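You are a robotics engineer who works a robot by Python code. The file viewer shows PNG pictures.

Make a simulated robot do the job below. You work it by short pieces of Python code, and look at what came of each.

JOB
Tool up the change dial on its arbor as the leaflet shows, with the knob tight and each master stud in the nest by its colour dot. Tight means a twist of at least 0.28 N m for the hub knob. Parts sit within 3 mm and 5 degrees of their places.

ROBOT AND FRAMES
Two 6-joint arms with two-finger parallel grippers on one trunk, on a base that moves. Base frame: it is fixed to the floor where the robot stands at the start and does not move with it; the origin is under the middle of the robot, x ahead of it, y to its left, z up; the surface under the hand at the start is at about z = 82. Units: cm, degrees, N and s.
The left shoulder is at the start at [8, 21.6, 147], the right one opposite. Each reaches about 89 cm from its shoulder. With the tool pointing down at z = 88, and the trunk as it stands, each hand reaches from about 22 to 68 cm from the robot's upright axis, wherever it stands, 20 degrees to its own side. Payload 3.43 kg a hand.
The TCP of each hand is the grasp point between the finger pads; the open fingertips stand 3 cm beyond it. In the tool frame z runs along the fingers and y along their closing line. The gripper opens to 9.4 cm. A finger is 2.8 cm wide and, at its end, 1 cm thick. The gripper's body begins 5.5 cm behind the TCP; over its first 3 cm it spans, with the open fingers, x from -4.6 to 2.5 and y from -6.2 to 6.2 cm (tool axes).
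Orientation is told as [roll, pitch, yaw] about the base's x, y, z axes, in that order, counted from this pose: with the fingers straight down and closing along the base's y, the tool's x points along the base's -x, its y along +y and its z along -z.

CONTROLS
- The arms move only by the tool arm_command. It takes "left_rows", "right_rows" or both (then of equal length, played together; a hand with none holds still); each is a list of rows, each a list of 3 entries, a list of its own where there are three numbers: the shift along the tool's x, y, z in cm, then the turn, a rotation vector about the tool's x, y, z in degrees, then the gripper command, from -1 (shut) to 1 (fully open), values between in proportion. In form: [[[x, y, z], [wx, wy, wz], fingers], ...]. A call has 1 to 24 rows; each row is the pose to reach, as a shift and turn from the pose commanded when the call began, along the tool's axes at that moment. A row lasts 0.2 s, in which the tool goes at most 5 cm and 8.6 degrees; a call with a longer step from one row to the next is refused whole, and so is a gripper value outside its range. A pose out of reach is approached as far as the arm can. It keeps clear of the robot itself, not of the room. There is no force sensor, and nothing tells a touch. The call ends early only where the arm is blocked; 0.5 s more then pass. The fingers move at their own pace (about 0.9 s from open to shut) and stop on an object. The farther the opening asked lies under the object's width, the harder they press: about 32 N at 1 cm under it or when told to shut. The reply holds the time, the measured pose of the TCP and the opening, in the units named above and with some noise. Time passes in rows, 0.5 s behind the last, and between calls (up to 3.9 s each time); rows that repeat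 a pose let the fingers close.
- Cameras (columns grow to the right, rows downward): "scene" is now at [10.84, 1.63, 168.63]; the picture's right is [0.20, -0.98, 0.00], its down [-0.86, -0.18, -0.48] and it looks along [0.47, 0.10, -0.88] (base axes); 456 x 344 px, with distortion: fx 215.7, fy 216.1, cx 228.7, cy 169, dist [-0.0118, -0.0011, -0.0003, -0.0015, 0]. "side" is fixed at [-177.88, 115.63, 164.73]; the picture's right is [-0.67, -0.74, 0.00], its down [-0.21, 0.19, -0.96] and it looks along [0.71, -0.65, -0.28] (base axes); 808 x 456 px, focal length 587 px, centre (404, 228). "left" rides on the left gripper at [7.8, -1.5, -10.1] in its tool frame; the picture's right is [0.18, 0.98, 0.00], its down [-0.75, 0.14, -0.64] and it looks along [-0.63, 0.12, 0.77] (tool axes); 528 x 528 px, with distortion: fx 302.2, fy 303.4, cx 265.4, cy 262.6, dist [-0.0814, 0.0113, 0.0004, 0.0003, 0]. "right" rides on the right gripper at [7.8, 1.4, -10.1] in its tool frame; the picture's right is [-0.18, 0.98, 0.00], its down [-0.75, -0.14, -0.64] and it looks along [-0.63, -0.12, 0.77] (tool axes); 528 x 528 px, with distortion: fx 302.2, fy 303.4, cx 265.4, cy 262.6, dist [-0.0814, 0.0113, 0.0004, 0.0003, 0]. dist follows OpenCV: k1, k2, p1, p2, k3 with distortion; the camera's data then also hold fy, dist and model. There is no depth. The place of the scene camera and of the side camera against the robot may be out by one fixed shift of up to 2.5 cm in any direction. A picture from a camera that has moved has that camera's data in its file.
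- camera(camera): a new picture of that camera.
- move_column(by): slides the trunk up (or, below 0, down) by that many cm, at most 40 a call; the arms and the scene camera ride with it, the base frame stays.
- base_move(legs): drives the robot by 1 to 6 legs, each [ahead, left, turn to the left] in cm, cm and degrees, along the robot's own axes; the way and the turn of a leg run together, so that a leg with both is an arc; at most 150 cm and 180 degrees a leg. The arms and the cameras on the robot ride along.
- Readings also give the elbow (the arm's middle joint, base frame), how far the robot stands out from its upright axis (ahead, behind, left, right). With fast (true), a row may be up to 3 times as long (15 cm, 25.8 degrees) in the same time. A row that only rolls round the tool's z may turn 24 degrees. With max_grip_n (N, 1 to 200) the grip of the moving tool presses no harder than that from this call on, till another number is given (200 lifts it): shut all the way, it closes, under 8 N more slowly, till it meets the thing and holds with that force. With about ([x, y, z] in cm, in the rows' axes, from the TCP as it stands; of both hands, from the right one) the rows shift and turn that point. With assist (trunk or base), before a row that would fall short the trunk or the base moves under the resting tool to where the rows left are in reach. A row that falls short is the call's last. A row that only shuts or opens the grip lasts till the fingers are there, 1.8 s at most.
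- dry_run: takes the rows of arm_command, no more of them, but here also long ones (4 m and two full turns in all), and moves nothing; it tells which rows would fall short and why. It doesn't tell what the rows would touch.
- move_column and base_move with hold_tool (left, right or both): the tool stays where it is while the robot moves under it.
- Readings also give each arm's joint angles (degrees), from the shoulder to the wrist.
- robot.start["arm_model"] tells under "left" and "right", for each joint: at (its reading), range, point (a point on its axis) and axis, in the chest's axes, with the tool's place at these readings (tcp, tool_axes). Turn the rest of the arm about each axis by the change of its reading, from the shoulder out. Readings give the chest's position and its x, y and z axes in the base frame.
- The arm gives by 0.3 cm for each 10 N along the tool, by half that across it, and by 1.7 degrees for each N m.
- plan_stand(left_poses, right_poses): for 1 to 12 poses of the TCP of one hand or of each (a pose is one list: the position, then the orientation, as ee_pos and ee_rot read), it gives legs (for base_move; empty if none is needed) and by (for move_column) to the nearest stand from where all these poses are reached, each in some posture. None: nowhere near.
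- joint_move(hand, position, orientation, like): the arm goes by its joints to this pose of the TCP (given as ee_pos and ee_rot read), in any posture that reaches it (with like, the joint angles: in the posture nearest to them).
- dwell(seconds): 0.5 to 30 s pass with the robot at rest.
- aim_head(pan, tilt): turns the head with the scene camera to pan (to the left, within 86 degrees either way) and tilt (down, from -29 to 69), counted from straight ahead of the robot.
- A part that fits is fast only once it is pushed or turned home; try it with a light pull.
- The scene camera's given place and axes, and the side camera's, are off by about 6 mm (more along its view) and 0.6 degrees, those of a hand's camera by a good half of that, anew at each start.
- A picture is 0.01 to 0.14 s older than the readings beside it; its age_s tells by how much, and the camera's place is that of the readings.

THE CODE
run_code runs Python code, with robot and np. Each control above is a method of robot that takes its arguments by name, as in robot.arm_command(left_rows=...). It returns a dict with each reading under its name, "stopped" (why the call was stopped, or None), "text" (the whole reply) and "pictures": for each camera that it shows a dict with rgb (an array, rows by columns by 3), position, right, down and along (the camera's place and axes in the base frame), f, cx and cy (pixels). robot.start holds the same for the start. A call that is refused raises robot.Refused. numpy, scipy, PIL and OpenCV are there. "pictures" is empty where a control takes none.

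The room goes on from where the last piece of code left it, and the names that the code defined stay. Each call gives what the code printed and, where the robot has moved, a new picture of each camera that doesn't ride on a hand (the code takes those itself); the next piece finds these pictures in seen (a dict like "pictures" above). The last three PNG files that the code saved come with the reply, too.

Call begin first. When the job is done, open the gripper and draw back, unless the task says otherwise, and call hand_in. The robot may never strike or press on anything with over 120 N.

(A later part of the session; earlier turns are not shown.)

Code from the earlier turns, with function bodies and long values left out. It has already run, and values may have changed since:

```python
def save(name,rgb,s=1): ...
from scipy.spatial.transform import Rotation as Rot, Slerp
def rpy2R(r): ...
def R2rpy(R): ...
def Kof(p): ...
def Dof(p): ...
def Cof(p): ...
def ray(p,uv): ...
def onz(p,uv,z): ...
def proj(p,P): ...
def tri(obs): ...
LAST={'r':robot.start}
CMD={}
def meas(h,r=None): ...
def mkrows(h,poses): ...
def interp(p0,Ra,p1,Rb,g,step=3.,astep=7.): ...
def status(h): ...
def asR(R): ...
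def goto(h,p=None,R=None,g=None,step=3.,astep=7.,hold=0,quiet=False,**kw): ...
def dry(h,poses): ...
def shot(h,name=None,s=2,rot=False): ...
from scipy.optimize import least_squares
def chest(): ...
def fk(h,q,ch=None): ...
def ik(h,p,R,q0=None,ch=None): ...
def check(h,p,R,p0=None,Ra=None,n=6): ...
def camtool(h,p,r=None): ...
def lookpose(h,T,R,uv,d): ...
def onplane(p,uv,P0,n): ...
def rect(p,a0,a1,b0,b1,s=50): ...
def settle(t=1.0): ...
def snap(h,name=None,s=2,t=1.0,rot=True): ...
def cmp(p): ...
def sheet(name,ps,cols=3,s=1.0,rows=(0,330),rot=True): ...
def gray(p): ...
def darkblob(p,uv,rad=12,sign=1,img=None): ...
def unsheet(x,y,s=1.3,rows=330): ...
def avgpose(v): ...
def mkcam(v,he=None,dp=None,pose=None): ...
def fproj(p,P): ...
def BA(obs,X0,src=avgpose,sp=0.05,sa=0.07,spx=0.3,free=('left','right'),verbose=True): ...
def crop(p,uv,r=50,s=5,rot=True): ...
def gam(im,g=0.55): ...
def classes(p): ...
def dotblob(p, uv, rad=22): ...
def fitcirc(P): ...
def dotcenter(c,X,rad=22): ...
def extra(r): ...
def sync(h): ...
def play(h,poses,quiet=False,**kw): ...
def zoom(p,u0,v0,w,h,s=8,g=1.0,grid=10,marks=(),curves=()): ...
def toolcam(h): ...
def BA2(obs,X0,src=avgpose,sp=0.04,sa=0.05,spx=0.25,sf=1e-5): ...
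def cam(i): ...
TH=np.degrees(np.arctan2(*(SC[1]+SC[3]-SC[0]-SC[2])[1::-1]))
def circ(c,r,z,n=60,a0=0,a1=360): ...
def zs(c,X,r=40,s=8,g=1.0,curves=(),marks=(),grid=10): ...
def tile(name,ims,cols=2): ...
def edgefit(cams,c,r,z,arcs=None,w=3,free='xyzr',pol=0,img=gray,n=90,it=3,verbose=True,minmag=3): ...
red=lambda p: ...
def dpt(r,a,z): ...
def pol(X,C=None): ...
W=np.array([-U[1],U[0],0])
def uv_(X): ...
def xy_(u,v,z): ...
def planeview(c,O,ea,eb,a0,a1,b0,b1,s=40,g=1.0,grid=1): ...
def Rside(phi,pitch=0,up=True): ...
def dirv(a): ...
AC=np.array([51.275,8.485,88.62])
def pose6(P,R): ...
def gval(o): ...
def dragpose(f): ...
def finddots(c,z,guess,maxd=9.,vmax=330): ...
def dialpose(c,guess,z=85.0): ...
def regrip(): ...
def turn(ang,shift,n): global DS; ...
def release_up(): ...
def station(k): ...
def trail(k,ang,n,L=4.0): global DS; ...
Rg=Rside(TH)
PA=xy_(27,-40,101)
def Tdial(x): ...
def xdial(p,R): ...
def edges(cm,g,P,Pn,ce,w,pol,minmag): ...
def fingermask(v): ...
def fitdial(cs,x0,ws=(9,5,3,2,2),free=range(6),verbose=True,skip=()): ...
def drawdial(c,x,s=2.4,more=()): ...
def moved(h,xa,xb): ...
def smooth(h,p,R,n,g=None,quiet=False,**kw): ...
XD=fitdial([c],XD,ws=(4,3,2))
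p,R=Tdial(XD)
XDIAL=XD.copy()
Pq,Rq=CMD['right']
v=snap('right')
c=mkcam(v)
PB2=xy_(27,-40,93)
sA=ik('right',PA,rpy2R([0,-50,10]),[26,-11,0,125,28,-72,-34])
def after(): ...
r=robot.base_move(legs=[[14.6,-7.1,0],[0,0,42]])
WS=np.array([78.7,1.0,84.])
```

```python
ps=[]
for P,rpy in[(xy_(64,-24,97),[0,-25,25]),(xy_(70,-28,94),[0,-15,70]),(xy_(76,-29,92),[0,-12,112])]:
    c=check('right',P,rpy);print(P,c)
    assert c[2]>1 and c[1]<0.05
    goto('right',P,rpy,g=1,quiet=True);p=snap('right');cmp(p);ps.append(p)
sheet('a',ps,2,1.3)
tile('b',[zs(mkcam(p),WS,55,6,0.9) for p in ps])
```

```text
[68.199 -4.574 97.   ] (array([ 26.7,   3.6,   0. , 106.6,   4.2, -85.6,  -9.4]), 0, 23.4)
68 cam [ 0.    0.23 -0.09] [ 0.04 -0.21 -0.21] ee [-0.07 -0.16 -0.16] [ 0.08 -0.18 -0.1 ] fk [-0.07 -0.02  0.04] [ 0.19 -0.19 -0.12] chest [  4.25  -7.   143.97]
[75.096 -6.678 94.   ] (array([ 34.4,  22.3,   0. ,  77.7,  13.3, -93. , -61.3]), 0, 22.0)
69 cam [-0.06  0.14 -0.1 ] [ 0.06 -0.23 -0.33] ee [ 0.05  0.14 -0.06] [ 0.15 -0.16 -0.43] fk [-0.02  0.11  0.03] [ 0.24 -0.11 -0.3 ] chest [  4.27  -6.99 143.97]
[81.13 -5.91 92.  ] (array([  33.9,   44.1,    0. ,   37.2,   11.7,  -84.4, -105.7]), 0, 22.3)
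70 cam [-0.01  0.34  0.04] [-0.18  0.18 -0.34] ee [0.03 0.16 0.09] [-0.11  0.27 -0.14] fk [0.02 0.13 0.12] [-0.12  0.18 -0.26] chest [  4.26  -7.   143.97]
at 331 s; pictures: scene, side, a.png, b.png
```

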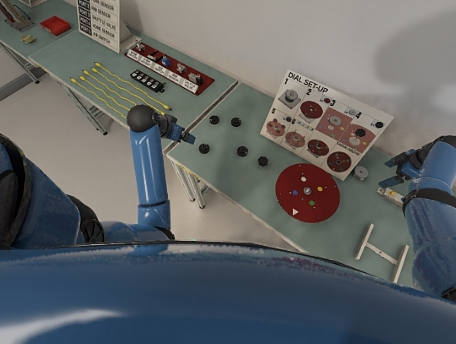

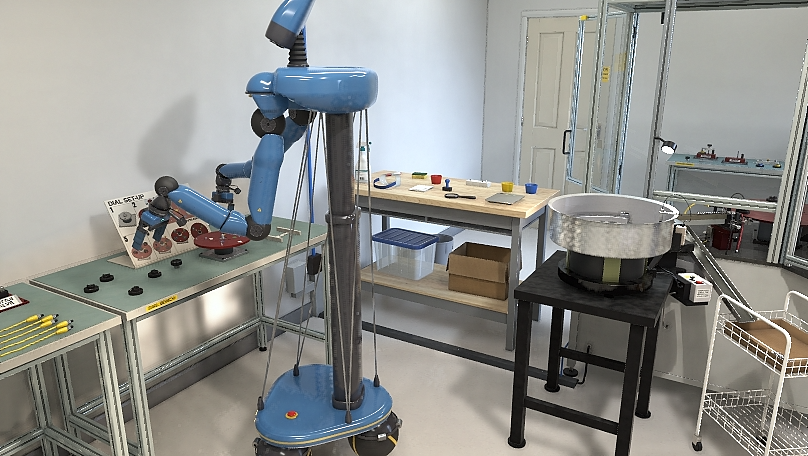

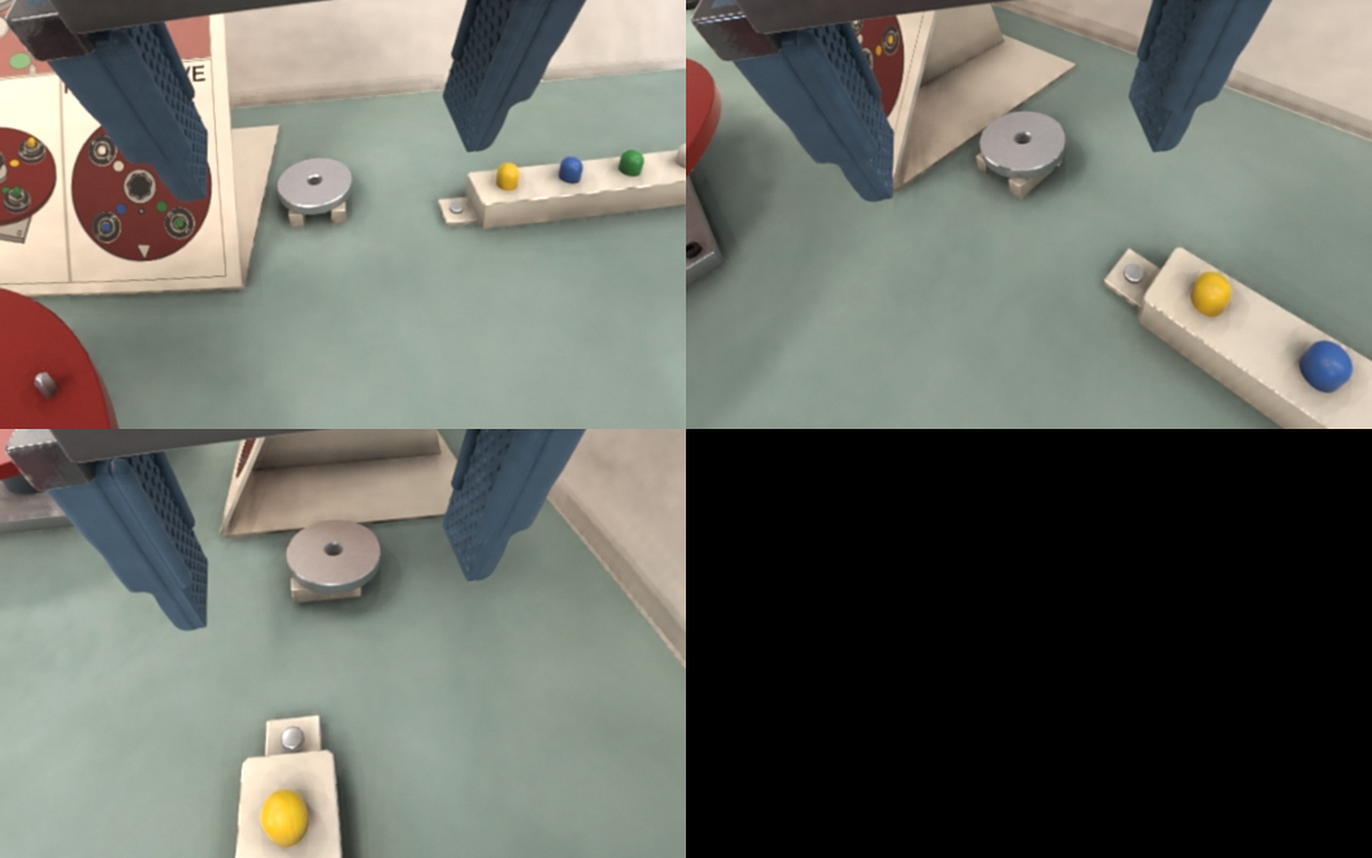

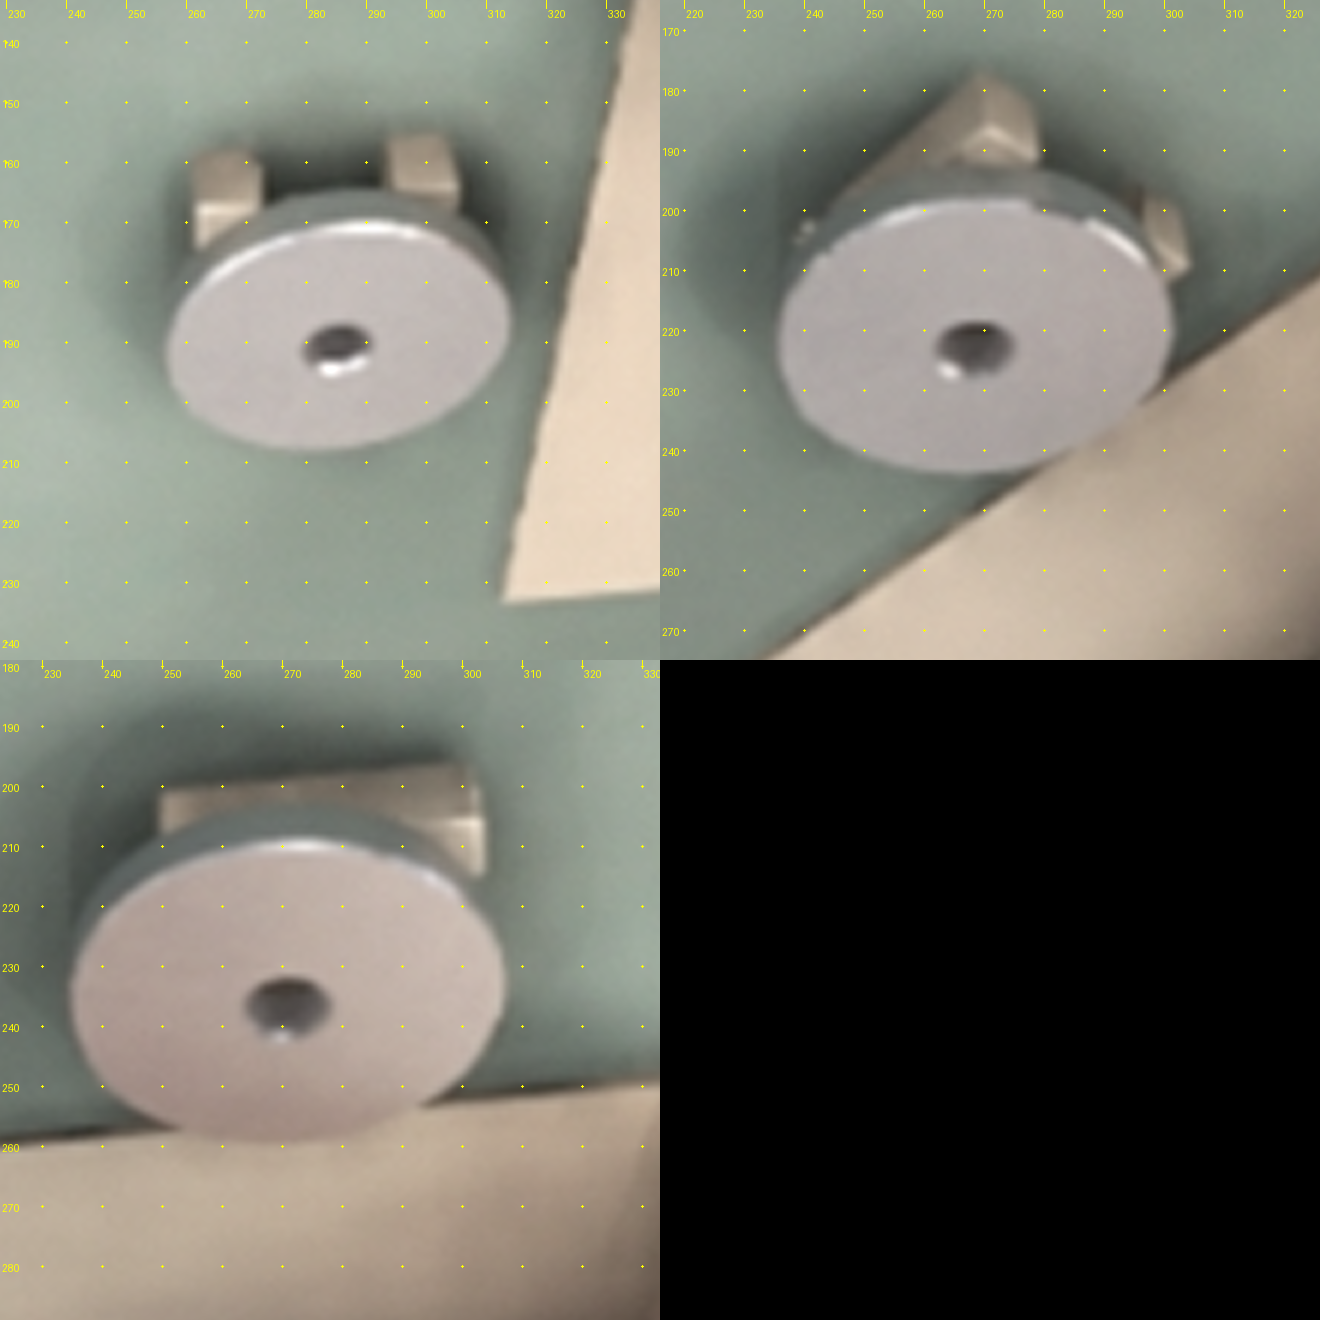

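```python
c0,c1,c2=[cam(i) for i in(68,69,70)]
wh=tri([(c0,(285.3,191.3)),(c1,(268.5,223)),(c2,(271,236.7))]);print(wh,uv_(wh[0]))
gr=lambda p:(lambda a:a[...,1]-a[...,0])(np.asarray(p['rgb']).astype(float))
WT=edgefit([c0,c1,c2],wh[0],2.75,wh[0][2]-.05,arcs=(80,150),w=3,pol=1,img=gr,free='xyr',it=4)
WB=edgefit([c0,c1,c2],WT,WT[3],wh[0][2]-.8,arcs=(0,35),w=3,free='z',it=4,n=180)
WH=edgefit([c0,c1,c2],wh[0],.56,wh[0][2],w=2,pol=1,free='r',it=3)
for nm,o in dict(railtopR=[(c0,(261.3,166.7)),(c1,(271,186)),(c2,(303.3,205.3))],railbotR=[(c0,(261,158.3)),(c1,(270,176.5)),(c2,(302,195))],
  leafcorner=[(c0,unsheet(244,291)),(c1,unsheet(897,190)),(c2,unsheet(221,536))],basefar=[(c0,unsheet(279,126)),(c1,unsheet(1075,65))]).items():
    a=tri(o);print(nm,uv_(a[0]),a[1])
print(uv_(onz(c2,(249.5,201),82)),uv_(onz(c0,(304,155),82)))
# leaflet right edge: intersect two image lines
def linepl(c,a,b): n=np.cross(ray(c,unsheet(*a))[0],ray(c,unsheet(*b))[0]);return n/np.linalg.norm(n),c['position']
n1,o1=linepl(c0,(244,288),(224,20));n2,o2=linepl(c2,(225,530),(263,440))
for z in(82,88,94,100,107):
    X=np.linalg.solve(np.array([n1,n2,[0,0,1]]),[n1@o1,n2@o2,z]);print(uv_(X))
tile('b',[zs(c,WS,55,6,0.9,curves=[circ(WT,WT[3],WT[2]),circ(WT,WT[3],WB[2])]) for c in(c0,c1,c2)])
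```

```text
(array([79.123,  1.329, 83.97 ]), [array([ 0.1, -0.1]), array([-0. ,  0.7]), array([ 0.2, -0.6])]) [ 76.16 -21.49  83.97]
circle [79.129  1.339 83.92   2.807] n 87 med 0.3
circle [79.129  1.339 83.19   2.807] n 88 med 0.53
circle [79.123  1.329 83.97   0.547] n 270 med 0.47
railtopR [ 73.55 -23.61  83.12] [array([0.6, 0.6]), array([-0. , -0.1]), array([ 0.4, -0.9])]
railbotR [ 73.54 -23.61  82.03] [array([-0.1, -0. ]), array([0.1, 0.2]), array([-0. , -0.2])]
leafcorner [ 68.55 -17.23  82.23] [array([0.1, 2.3]), array([ 2.2, -1.2]), array([-0.8, -1.1])]
basefar [ 87.44 -17.23  82.29] [array([0., 0.]), array([ 0., -0.])]
[ 77.55 -23.51  82.  ] [ 73.58 -19.61  82.  ]
[ 68.41 -17.24  82.  ]
[ 71.85 -17.2   88.  ]
[ 75.3  -17.16  94.  ]
[ 78.75 -17.12 100.  ]
[ 82.76 -17.08 107.  ]
at 331 s; pictures: b.png
```

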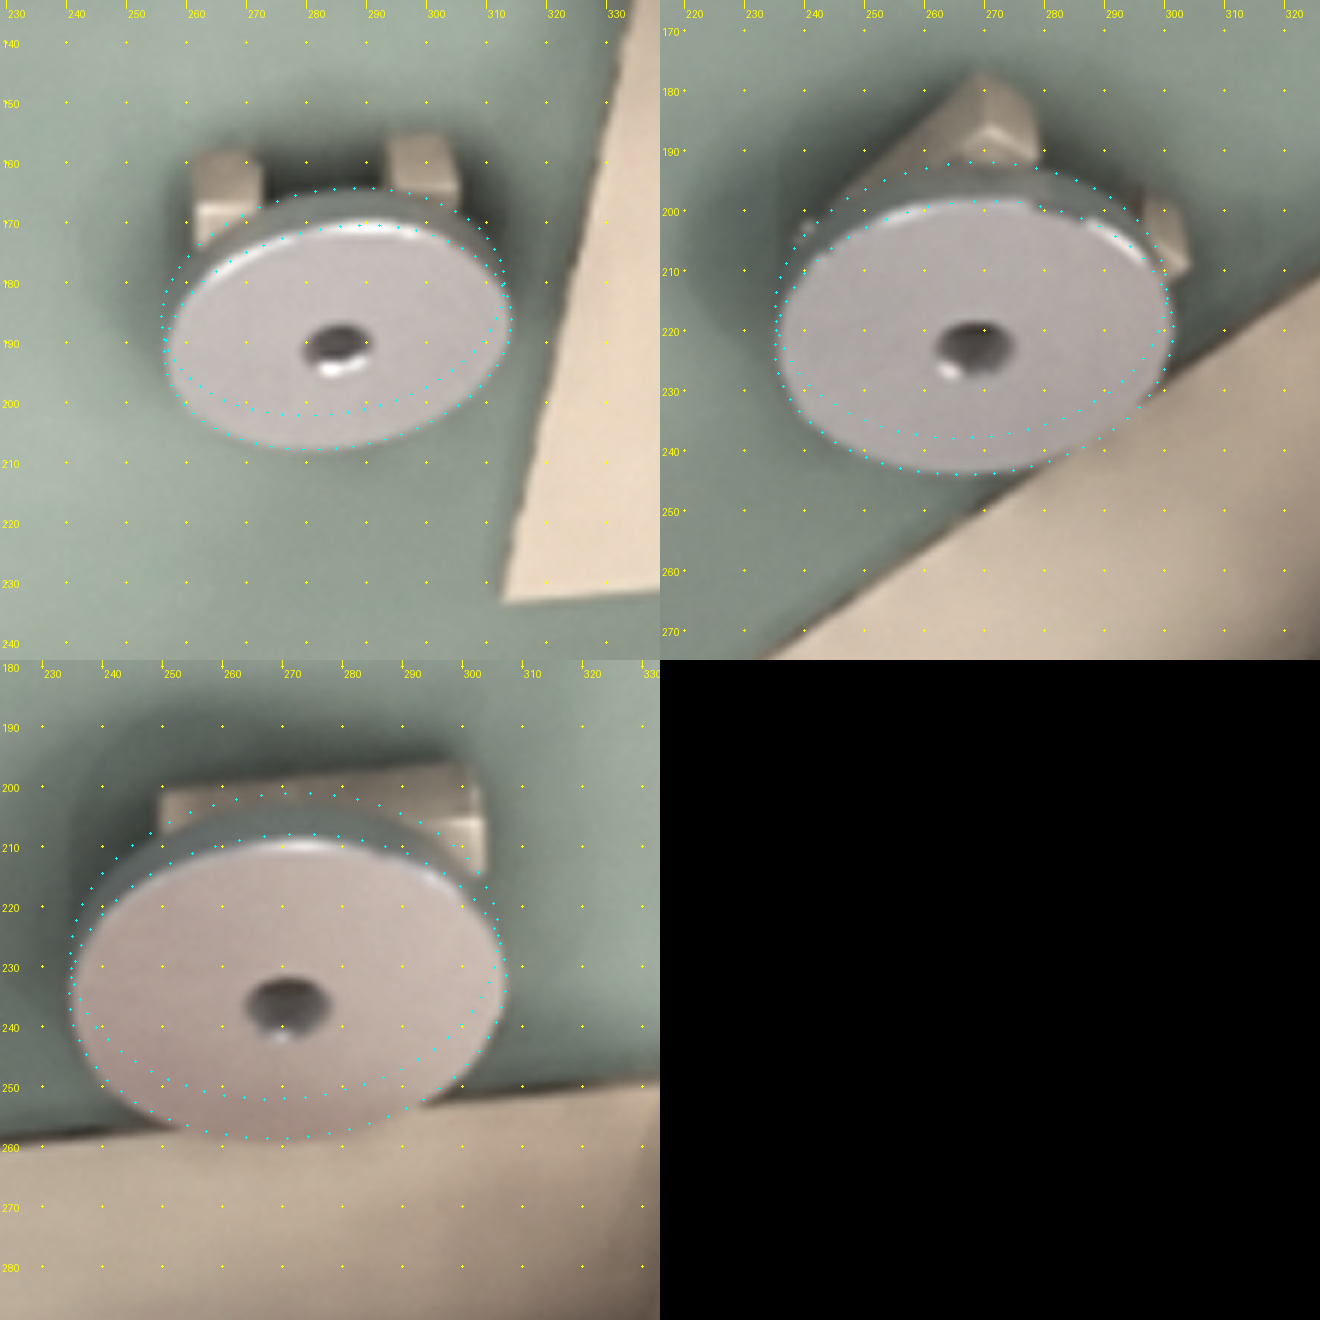

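```python
r=robot.move_column(by=-5,hold_tool='both');LAST['r']=r;print(extra(r));settle();status('right');sync('right');sync('left')
WC=np.array([79.125,1.335,83.55]);Rw=rpy2R([0,-7,TH+90]);Pw=WC-Rw@[-0.4,0,2.7]
def toolpts(P,R): return np.array([uv_(P+R@np.array(a)) for a in[(-4.6,1.8,-6),(-4.6,-1.8,-6),(-4.6,1.8,-9.6),(-3,4.6,-5.5),(-3,-4.6,-5.5),(-3.3,0,-12.5),(-4.3,0,-20.5)]])
print(Pw,toolpts(Pw,Rw),ik('right',Pw,Rw))
Pa=Pw-Rw[:,2]*2.5
goto('right',Pa-3*W,Rw,g=gval(7.6));goto('right',Pa,step=1)
v=snap('right');cmp(v);c=mkcam(v)
w=edgefit([c],WC,2.8,83.92,arcs=(60,180),w=3,pol=1,img=gr,free='xy',it=4);w=edgefit([c],WC,.55,83.95,w=2,pol=1,free='xy',it=4)
save('a',zoom(c,100,60,330,270,3.5,0.9,0,curves=[proj(c,circ(WC,2.8,83.92))])[::-1,::-1])
```

```text
[]
right t 333.4 pos [81.19 -5.73 92.08] rot [0.3, -11.9, 111.8] open 9.4 err [0.06 0.18 0.08] aerr [-0.2   0.24 -0.14] q [33.7, 41.8, 0.0, 50.3, 11.6, -95.1, -103.0] stopped None
[79.334  0.64  86.181] [[ 74.36 -18.38  92.7 ]
 [ 77.96 -18.38  92.7 ]
 [ 74.36 -18.81  96.27]
 [ 71.56 -19.9   92.01]
 [ 80.76 -19.9   92.01]
 [ 76.16 -20.46  98.99]
 [ 76.16 -20.44 107.05]] (array([ 25.5,  41.4,   0. ,  41.1,   7. , -82.6, -91.4]), 0.0, 32.4)
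right t 334.5 pos [80.24 -2.72 88.75] rot [-0.3, -7.1, 106.8] open 7.58 err [-0.045 -0.195  0.088] aerr [ 0.18 -0.26  0.04] q [28.9, 40.0, 0.0, 48.2, 7.0, -88.4, -94.2] stopped None
right t 335.5 pos [79.54  0.37 88.59] rot [-0.3, -7.1, 106.8] open 7.58 err [ 0.118  0.022 -0.072] aerr [ 0.18 -0.26  0.04] q [25.8, 39.8, 0.0, 48.5, 7.0, -88.2, -91.2] stopped None
71 cam [-0.07  0.03  0.07] [ 0.03 -0.18  0.  ] ee [ 0.11 -0.02 -0.08] [ 0.18 -0.26  0.04] fk [ 0.01 -0.07  0.03] [ 0.07 -0.23  0.11] chest [  4.27  -6.97 139.14]
circle [79.129  1.282 83.92   2.8  ] n 55 med 0.17
circle [79.095  1.259 83.95   0.55 ] n 90 med 0.43
at 337 s; pictures: scene, side, a.png
```

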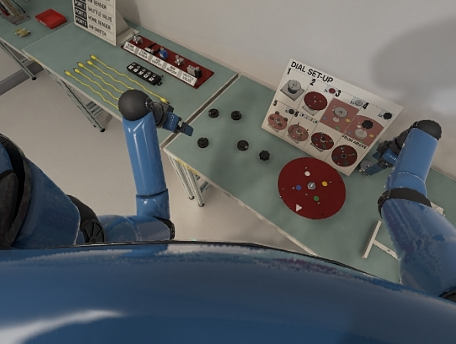

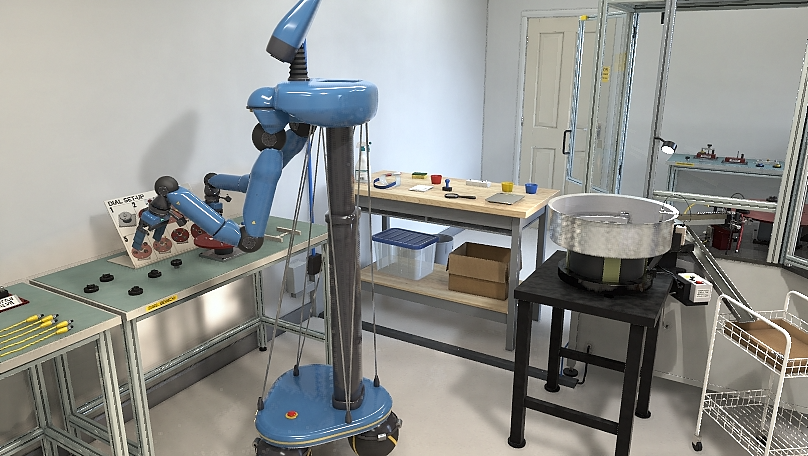

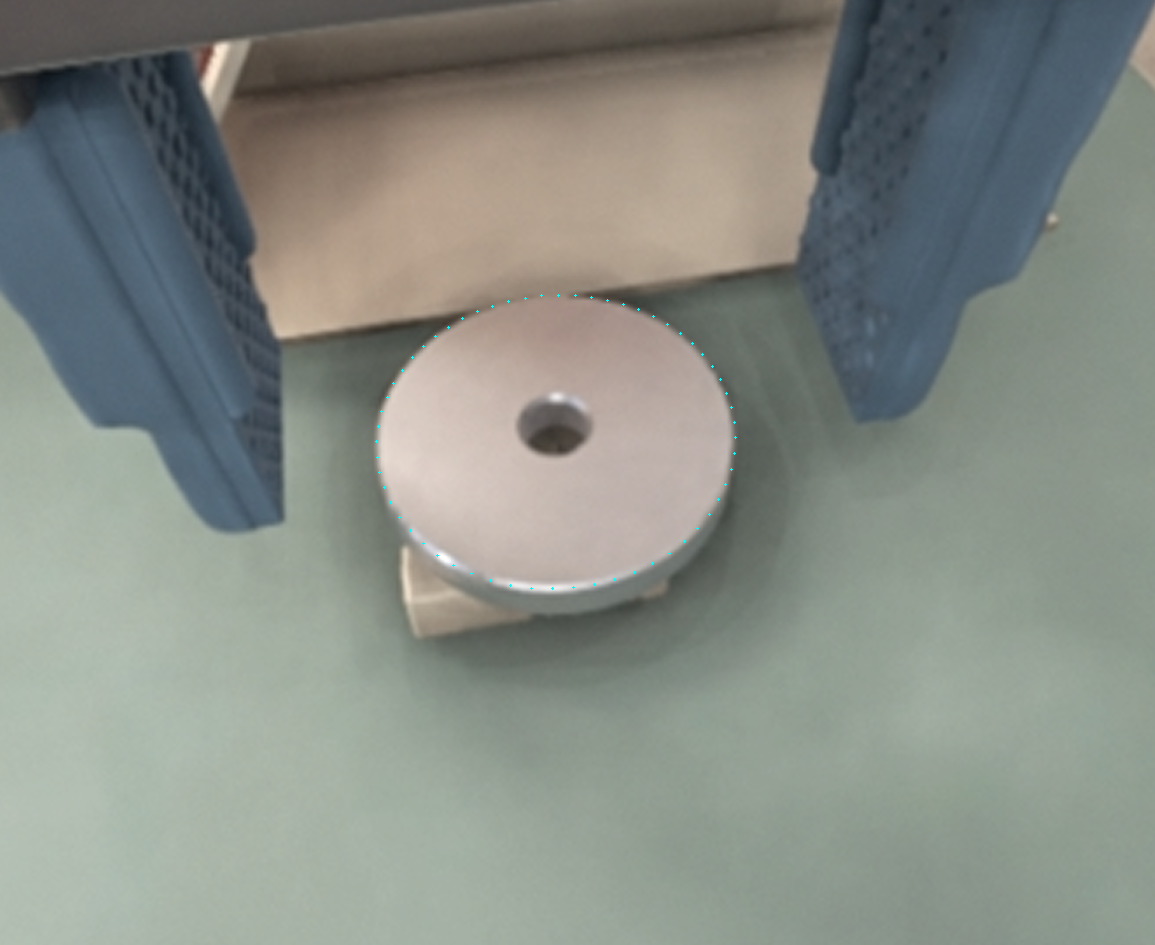

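```python
goto('right',Pw,g=gval(6.6),step=0.7,hold=1);goto('right',g=gval(5.5),hold=2);goto('right',g=-1,hold=3)
v0=snap('right');cmp(v0)
goto('right',Pw-Rw[:,2]*2.0,step=0.5)
v=snap('right');cmp(v);print(v['open'])
def pose6fit(cs,feats,p,R,ws=(4,3,2,2),free=range(6),verbose=True,mask=True):
    # feats: (centre,radius,n,imgfun,pol,minmag,side) circles normal to local z
    p=np.array(p,float);R=np.array(R,float);free=list(free)
    cache={};ms=[fingermask(c) if mask else np.zeros((528,528)) for c in cs]
    for w in ws:
        data=[]
        for ci,c in enumerate(cs):
            cl=R.T@(c['position']-p)
            for j,(ce,r,n,fn,pl_,mm,side) in enumerate(feats):
                ce=np.array(ce,float);L=circ(ce,r,ce[2],n);Ln=circ(ce,r,ce[2],n,.1,360.1)
                if side:
                    d=(cl-L)[:,:2];facing=(d*(L-ce)[:,:2]).sum(1)/r/np.linalg.norm(d,axis=1)
                    sel=(facing>=side[0])&(facing<=side[1]);L,Ln=L[sel],Ln[sel]
                if not len(L): continue
                if (ci,fn) not in cache: cache[ci,fn]=fn(c).astype(np.float32)
                ok,e,nr=edges(c,cache[ci,fn],L@R.T+p,Ln@R.T+p,R@ce+p,w,pl_,mm)
                ei=np.clip(e.round().astype(int),0,527);ok&=ms[ci][ei[:,1],ei[:,0]]==0
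                if ok.sum(): data.append((c,L[ok],e[ok],nr[ok]))
        def up(y):
            d=np.zeros(6);d[free]=y;return p+d[:3],Rot.from_rotvec(np.radians(d[3:])).as_matrix()@R
        def f(y):
            pp,RR=up(y);return np.concatenate([((fproj(c,L@RR.T+pp)-e)*nr).sum(1) for c,L,e,nr in data])
        s=least_squares(f,np.zeros(len(free)),loss='cauchy',f_scale=0.35 if w<4 else 1.0);p,R=up(s.x)
    if verbose: print('fit',p,'normal',R[:,2],'yaw',round(np.degrees(np.arctan2(R[1,0],R[0,0])),2),'n',[len(d[1]) for d in data],'med',np.median(np.abs(s.fun)).round(2))
    return p,R
WF=[((0,0,.36),2.8,90,gr,1,3,(-1,-.05)),((0,0,-.36),2.8,90,gray,0,3,(.3,1)),((0,0,.4),.55,30,gray,1,4,None)]
c=mkcam(v0);a=pose6fit([c],WF,WC,np.eye(3),free=[0,1]);print(c['tR'].T@(a[0]-c['tp']))
c=mkcam(v);b=pose6fit([c],WF,c['tp']+c['tR']@(mkcam(v0)['tR'].T@(a[0]-mkcam(v0)['tp'])),np.eye(3),free=[0,1,2,3,4]);print(c['tR'].T@(b[0]-c['tp']))
tile('a',[zoom(x,180,130,170,150,3.9,0.9,10) for x in(v0,v)])
```

```text
right t 337.8 pos [79.34  0.64 86.29] rot [-0.3, -7.0, 106.9] open 6.58 err [0.006 0.    0.109] aerr [ 0.09 -0.29  0.14] q [25.7, 41.1, 0.0, 41.6, 7.1, -82.6, -91.7] stopped None
right t 338.9 pos [79.36  0.64 86.25] rot [-0.3, -7.0, 106.9] open 5.59 err [0.026 0.    0.069] aerr [ 0.09 -0.29  0.14] q [25.7, 41.2, 0.0, 41.3, 7.1, -82.5, -91.8] stopped None
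right t 340.7 pos [79.36  0.65 86.25] rot [-0.3, -7.0, 106.9] open 5.54 err [0.026 0.01  0.069] aerr [ 0.09 -0.29  0.14] q [25.7, 41.3, 0.0, 41.2, 7.1, -82.4, -91.8] stopped None
72 cam [ 0.05 -0.03  0.06] [ 0.05 -0.31  0.1 ] ee [0.03 0.01 0.07] [ 0.09 -0.29  0.14] fk [ 0.06 -0.15  0.04] [ 0.12 -0.24  0.09] chest [  4.25  -6.97 139.14]
right t 342.8 pos [79.35  0.41 88.24] rot [-0.4, -7.0, 106.8] open 5.54 err [-0.054  0.004  0.074] aerr [ 0.11 -0.38  0.03] q [25.9, 40.0, 0.0, 47.4, 7.0, -87.2, -91.4] stopped None
73 cam [-0.02 -0.03  0.02] [-0.   -0.34  0.  ] ee [-0.06  0.    0.06] [ 0.09 -0.29  0.04] fk [ 0.08 -0.12  0.05] [ 0.09 -0.32  0.07] chest [  4.29  -6.96 139.14]
5.54
fit [79.168  1.394 83.55 ] normal [0. 0. 1.] yaw 0.0 n [18, 24, 30] med 0.42
[-0.503 -0.019  2.767]
fit [79.139  1.173 85.422] normal [0.036 0.052 0.998] yaw -0.18 n [26, 27] med 0.2
[-0.512  0.032  2.872]
at 344 s; pictures: scene, side, a.png
```

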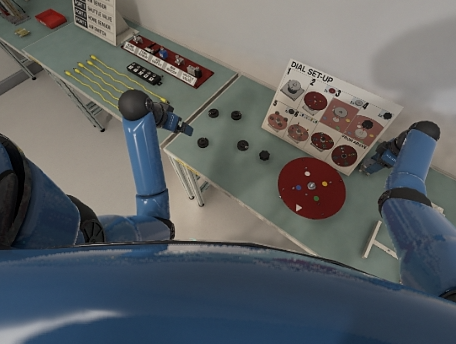

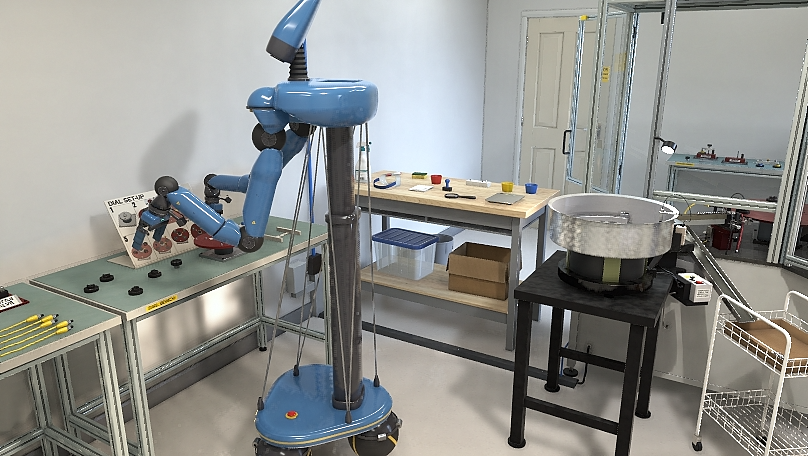

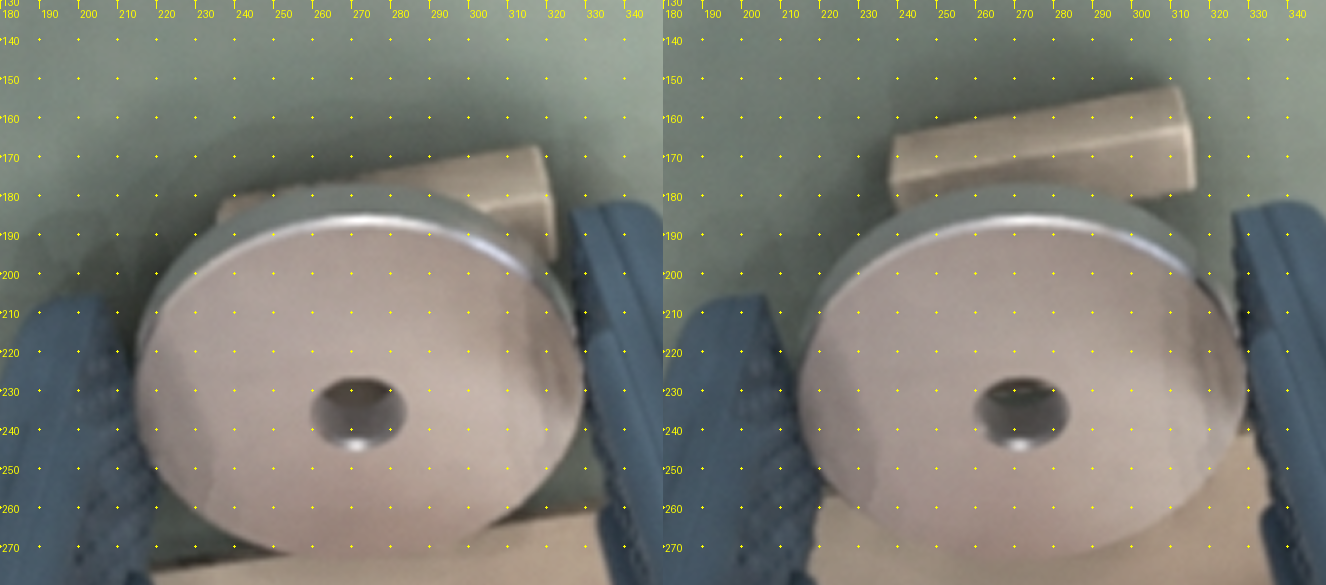

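```python
c0=mkcam(v0);wt=c0['tR'].T@(a[0]-c0['tp']);wn=c0['tR'].T@np.array([0,0,1.]);print(wt,wn)
goto('right',xy_(72,-25,92),step=1.5,quiet=True)
goto('right',xy_(62,-20,95),[0,-7,75],step=2,quiet=True)
r=robot.move_column(by=5.5,hold_tool='both');LAST['r']=r;print(extra(r));settle();status('right');sync('right');sync('left')
def align(R,n,target=np.array([0,0,1.])):
    a=R@n;ax=np.cross(a,target);s=np.linalg.norm(ax)
    return Rot.from_rotvec(ax/(s+1e-12)*np.arcsin(s)).as_matrix()@R
Rw2=align(rpy2R([0,-7,45]),wn);P=np.array([AC[0],AC[1],93.6])-Rw2@wt;print(P,R2rpy(Rw2),check('right',P,Rw2))
goto('right',P+[0,0,.3],Rw2,step=2)
v=snap('right');cmp(v);c=mkcam(v)
xd=fitdial([c],XDIAL,ws=(5,3,2,2))
st=edgefit([c],AC,.43,91.41,w=3,free='xy',pol=-1,n=40,it=4)
save('a',drawdial(c,xd,more=[circ(AC,.43,91.41,12)]))
```

```text
[-0.503 -0.019  2.767] [-0.122 -0.005 -0.993]
[]
right t 349.3 pos [65.23 -1.45 95.01] rot [-0.3, -7.3, 75.3] open 5.54 err [ 0.097 -0.132  0.01 ] aerr [ 0.21 -0.36  0.26] q [22.4, 11.5, 0.0, 96.0, 6.0, -103.1, -54.5] stopped None
[50.661  7.917 96.285] [-0.293 -6.999 45.036] (array([  -3.1,   -0.5,    0. ,  113.1,   -0.3, -105.5,   -0.4]), 0, 9.5)
right t 351.5 pos [50.6   7.91 96.56] rot [-0.1, -7.0, 44.5] open 5.54 err [-0.061 -0.007 -0.025] aerr [ 0.14  0.13 -0.51] q [-3.1, -0.4, 0.0, 113.3, -0.2, -105.9, 0.1] stopped None
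74 cam [0.12 0.02 0.01] [ 0.09  0.08 -0.36] ee [-0.02  0.05 -0.01] [ 0.14  0.13 -0.31] fk [ 0.01 -0.04 -0.05] [ 0.14  0.01 -0.32] chest [  4.3   -6.96 144.13]
dial [ 51.328   8.496  89.675   0.056   0.06  -28.032] n [24, 24, 91] med 0.11
circle [51.143  8.428 91.41   0.43 ] n 5 med 0.17
at 353 s; pictures: scene, side, a.png
```

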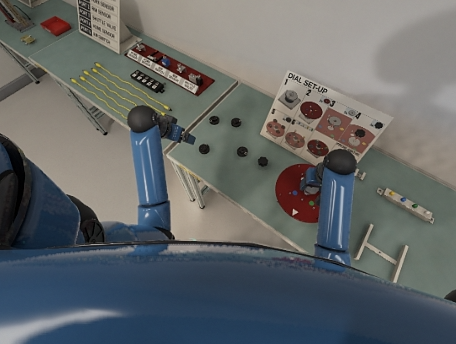

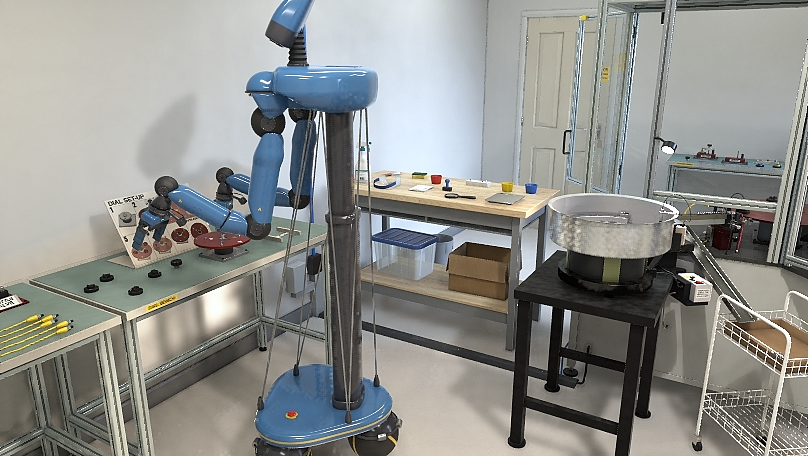

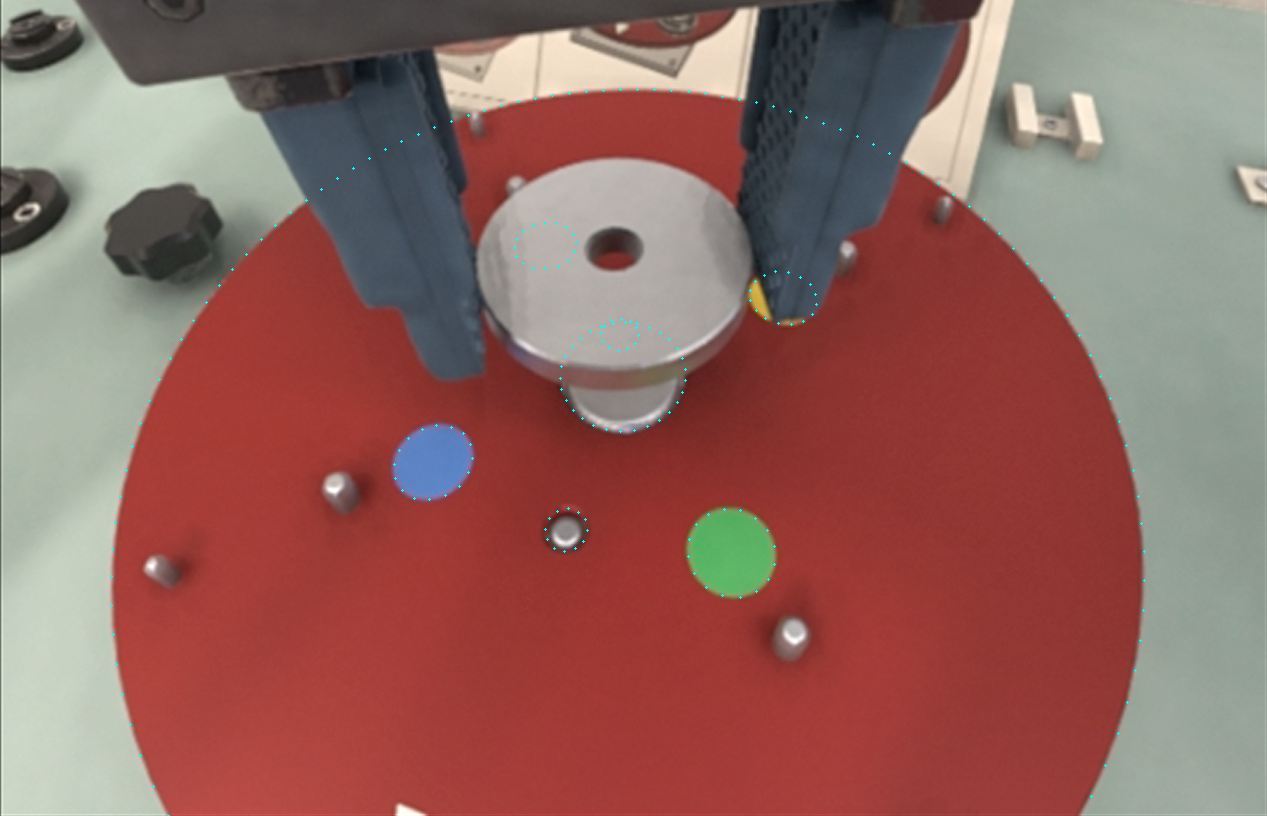

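```python
WF2=[((0,0,.33),2.8,90,red,1,8,(-1,-.02)),((0,0,-.33),2.8,90,red,1,8,(.15,1)),((0,0,.4),.6,30,gray,1,4,(0.2,1))]
def Rn(n): return align(np.eye(3),np.array([0,0,1.]),n/np.linalg.norm(n))
def washer_meas(v):
    c=mkcam(v);xd=fitdial([c],XDIAL,ws=(4,3,2,2))
    b=pose6fit([c],WF2,c['tp']+c['tR']@wt,Rn(c['tR']@wn),free=[0,1,2,3,4],verbose=False);print('in hand free',c['tR'].T@(b[0]-c['tp']),c['tR'].T@b[1][:,2])
    b2=pose6fit([c],WF2,c['tp']+c['tR']@wt,Rn(c['tR']@wn),free=[0,1,2],verbose=False);print('in hand pos',c['tR'].T@(b2[0]-c['tp']))
    print('rel dial',b[0]-xd[:3],b2[0]-xd[:3],c['tp']+c['tR']@wt-xd[:3])
    return b2[0]-xd[:3]
d=washer_meas(v)
goto('right',CMD['right'][0]+np.array([-d[0],-d[1],2.6-d[2]]),step=0.5,hold=1)
v=snap('right');d=washer_meas(v)
```

```text
dial [ 51.328   8.498  89.674   0.027   0.066 -28.015] n [24, 24, 91] med 0.13
in hand free [-0.454 -0.001  2.644] [-0.115 -0.005 -0.993]
in hand pos [-0.443  0.003  2.623]
rel dial [-0.078 -0.03   4.325] [-0.09  -0.037  4.344] [-0.019  0.002  4.208]
right t 353.9 pos [50.7   8.05 94.77] rot [-0.2, -7.0, 44.7] open 5.54 err [-0.051  0.097 -0.071] aerr [ 0.07  0.06 -0.32] q [-2.9, -1.0, 0.0, 110.9, -0.2, -102.9, -0.1] stopped None
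dial [ 51.282   8.468  89.552  -0.081   0.017 -28.023] n [24, 22, 6, 91] med 0.15
in hand free [-0.439  0.     2.62 ] [-0.119 -0.004 -0.993]
in hand pos [-0.42   0.005  2.59 ]
rel dial [0.02  0.043 2.694] [0.001 0.03  2.72 ] [0.092 0.086 2.555]
at 355 s; pictures: scene, side
```

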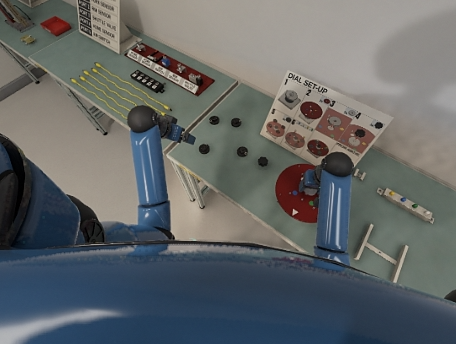

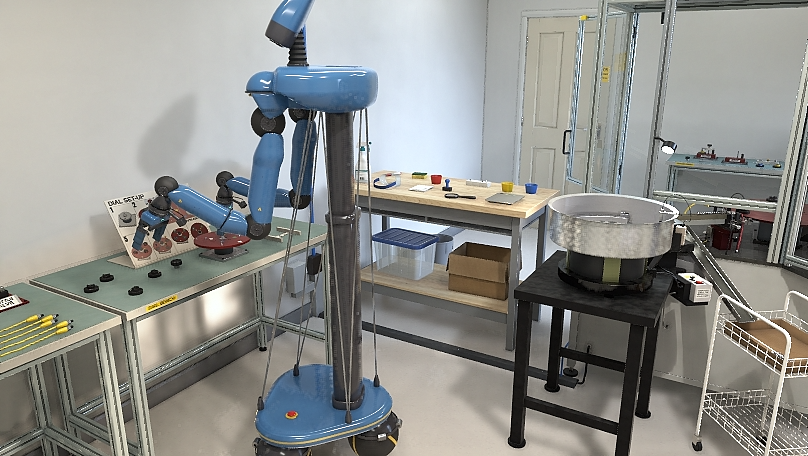

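```python
goto('right',CMD['right'][0]+np.array([-.04,-.05,-0.1]),hold=1,quiet=True)
goto('right',CMD['right'][0]+np.array([0,0,-0.85]),step=0.12)
v=snap('right');cmp(v);d=washer_meas(v)
save('a',zoom(v,180,130,170,160,6,0.9,10)[::-1,::-1])
```

```text
right t 357.3 pos [50.65  7.99 93.93] rot [-0.1, -7.0, 44.7] open 5.54 err [-0.061  0.087  0.039] aerr [ 0.14  0.13 -0.31] q [-2.9, -1.4, 0.0, 109.6, -0.1, -101.2, -0.1] stopped None
76 cam [-0.06  0.16  0.09] [ 0.11  0.   -0.31] ee [-0.02  0.1   0.07] [ 0.07  0.06 -0.32] fk [0.06 0.04 0.05] [ 0.2   0.07 -0.37] chest [  4.29  -6.96 144.13]
dial [ 51.245   8.514  89.671   0.067  -0.091 -28.025] n [24, 19, 13, 76] med 0.15
in hand free [-0.455  0.003  2.653] [-0.11  -0.004 -0.994]
in hand pos [-0.388  0.006  2.559]
rel dial [0.018 0.032 1.715] [-0.041 -0.021  1.799] [0.077 0.06  1.607]
at 358 s; pictures: scene, side, a.png
```

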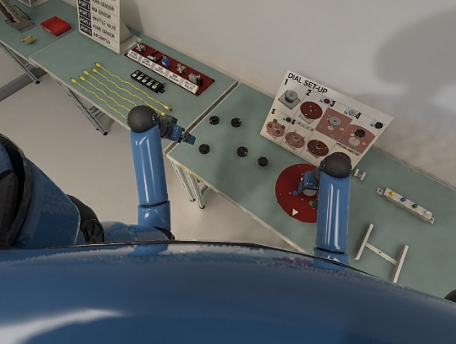

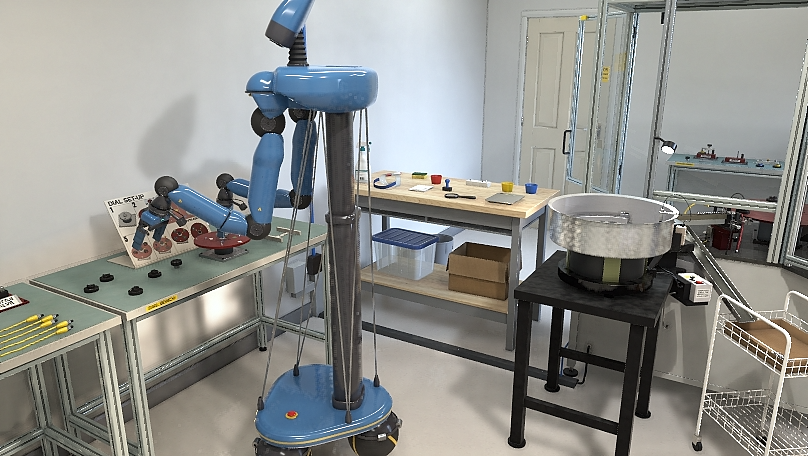

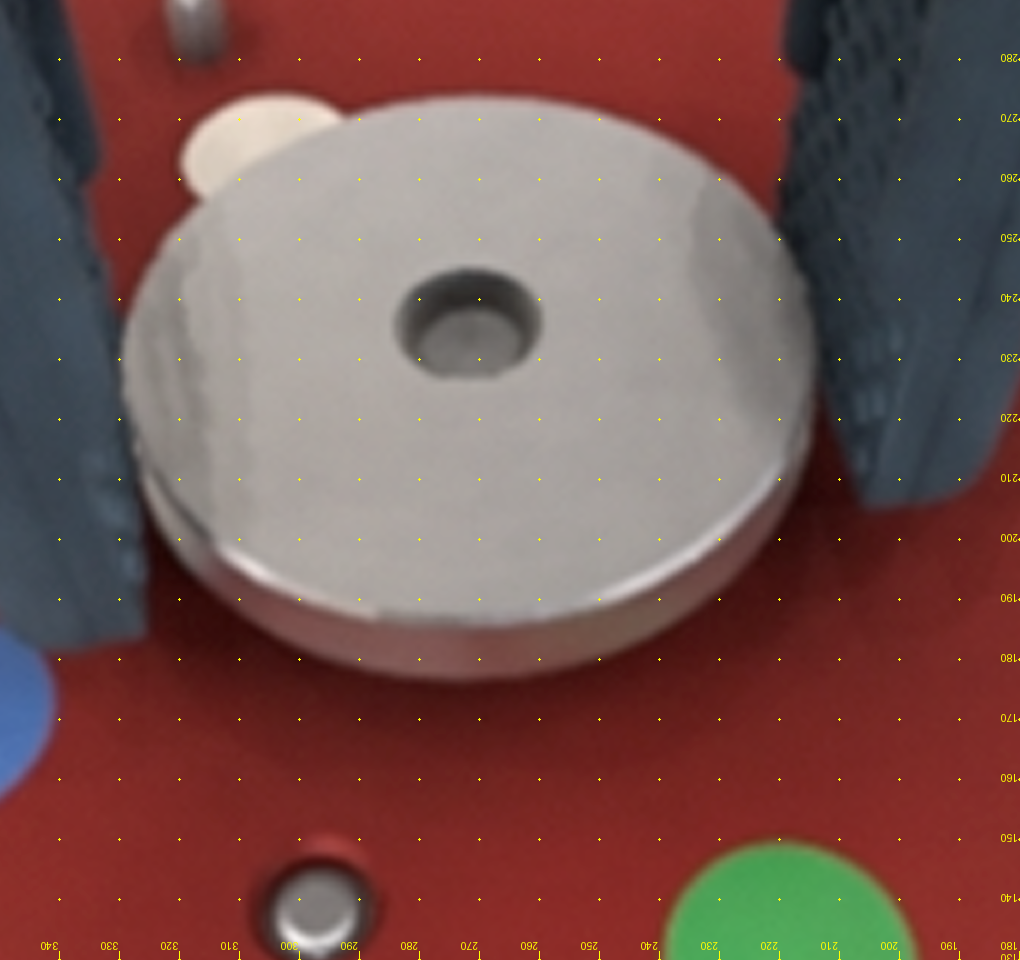

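```python
goto('right',CMD['right'][0]+np.array([0,0,-1.08]),step=0.15)
goto('right',g=gval(7.0),hold=3,quiet=True)
goto('right',CMD['right'][0]+np.array([0,0,4]),step=1.5,quiet=True)
goto('right',CMD['right'][0]+np.array([0,0,1]),[0,-12,45],g=1,quiet=True)
v=snap('right');c=mkcam(v);xd=fitdial([c],XDIAL,ws=(4,3,2,2))
b=pose6fit([c],WF2,[AC[0],AC[1],90.0],np.eye(3),free=[0,1,2]);print(b[0]-xd[:3])
save('a',zs(c,[AC[0],AC[1],90.4],70,7,0.9,curves=[circ(xd,2.8,xd[2]+.75),circ(xd,2.8,xd[2]+.05)],grid=0)[::-1,::-1])
```

```text
right t 360.1 pos [50.67  7.95 92.69] rot [-0.1, -7.0, 44.7] open 5.54 err [-0.041  0.047 -0.121] aerr [ 0.14  0.13 -0.31] q [-2.9, -1.6, 0.0, 108.0, -0.1, -99.3, -0.1] stopped None
dial [ 51.275   8.489  89.64    0.012   0.056 -28.079] n [24, 24, 24, 24, 93] med 0.19
fit [51.218  8.452 90.143] normal [0. 0. 1.] yaw 0.0 n [52, 33, 11] med 0.22
[-0.057 -0.038  0.503]
at 364 s; pictures: scene, side, a.png
```

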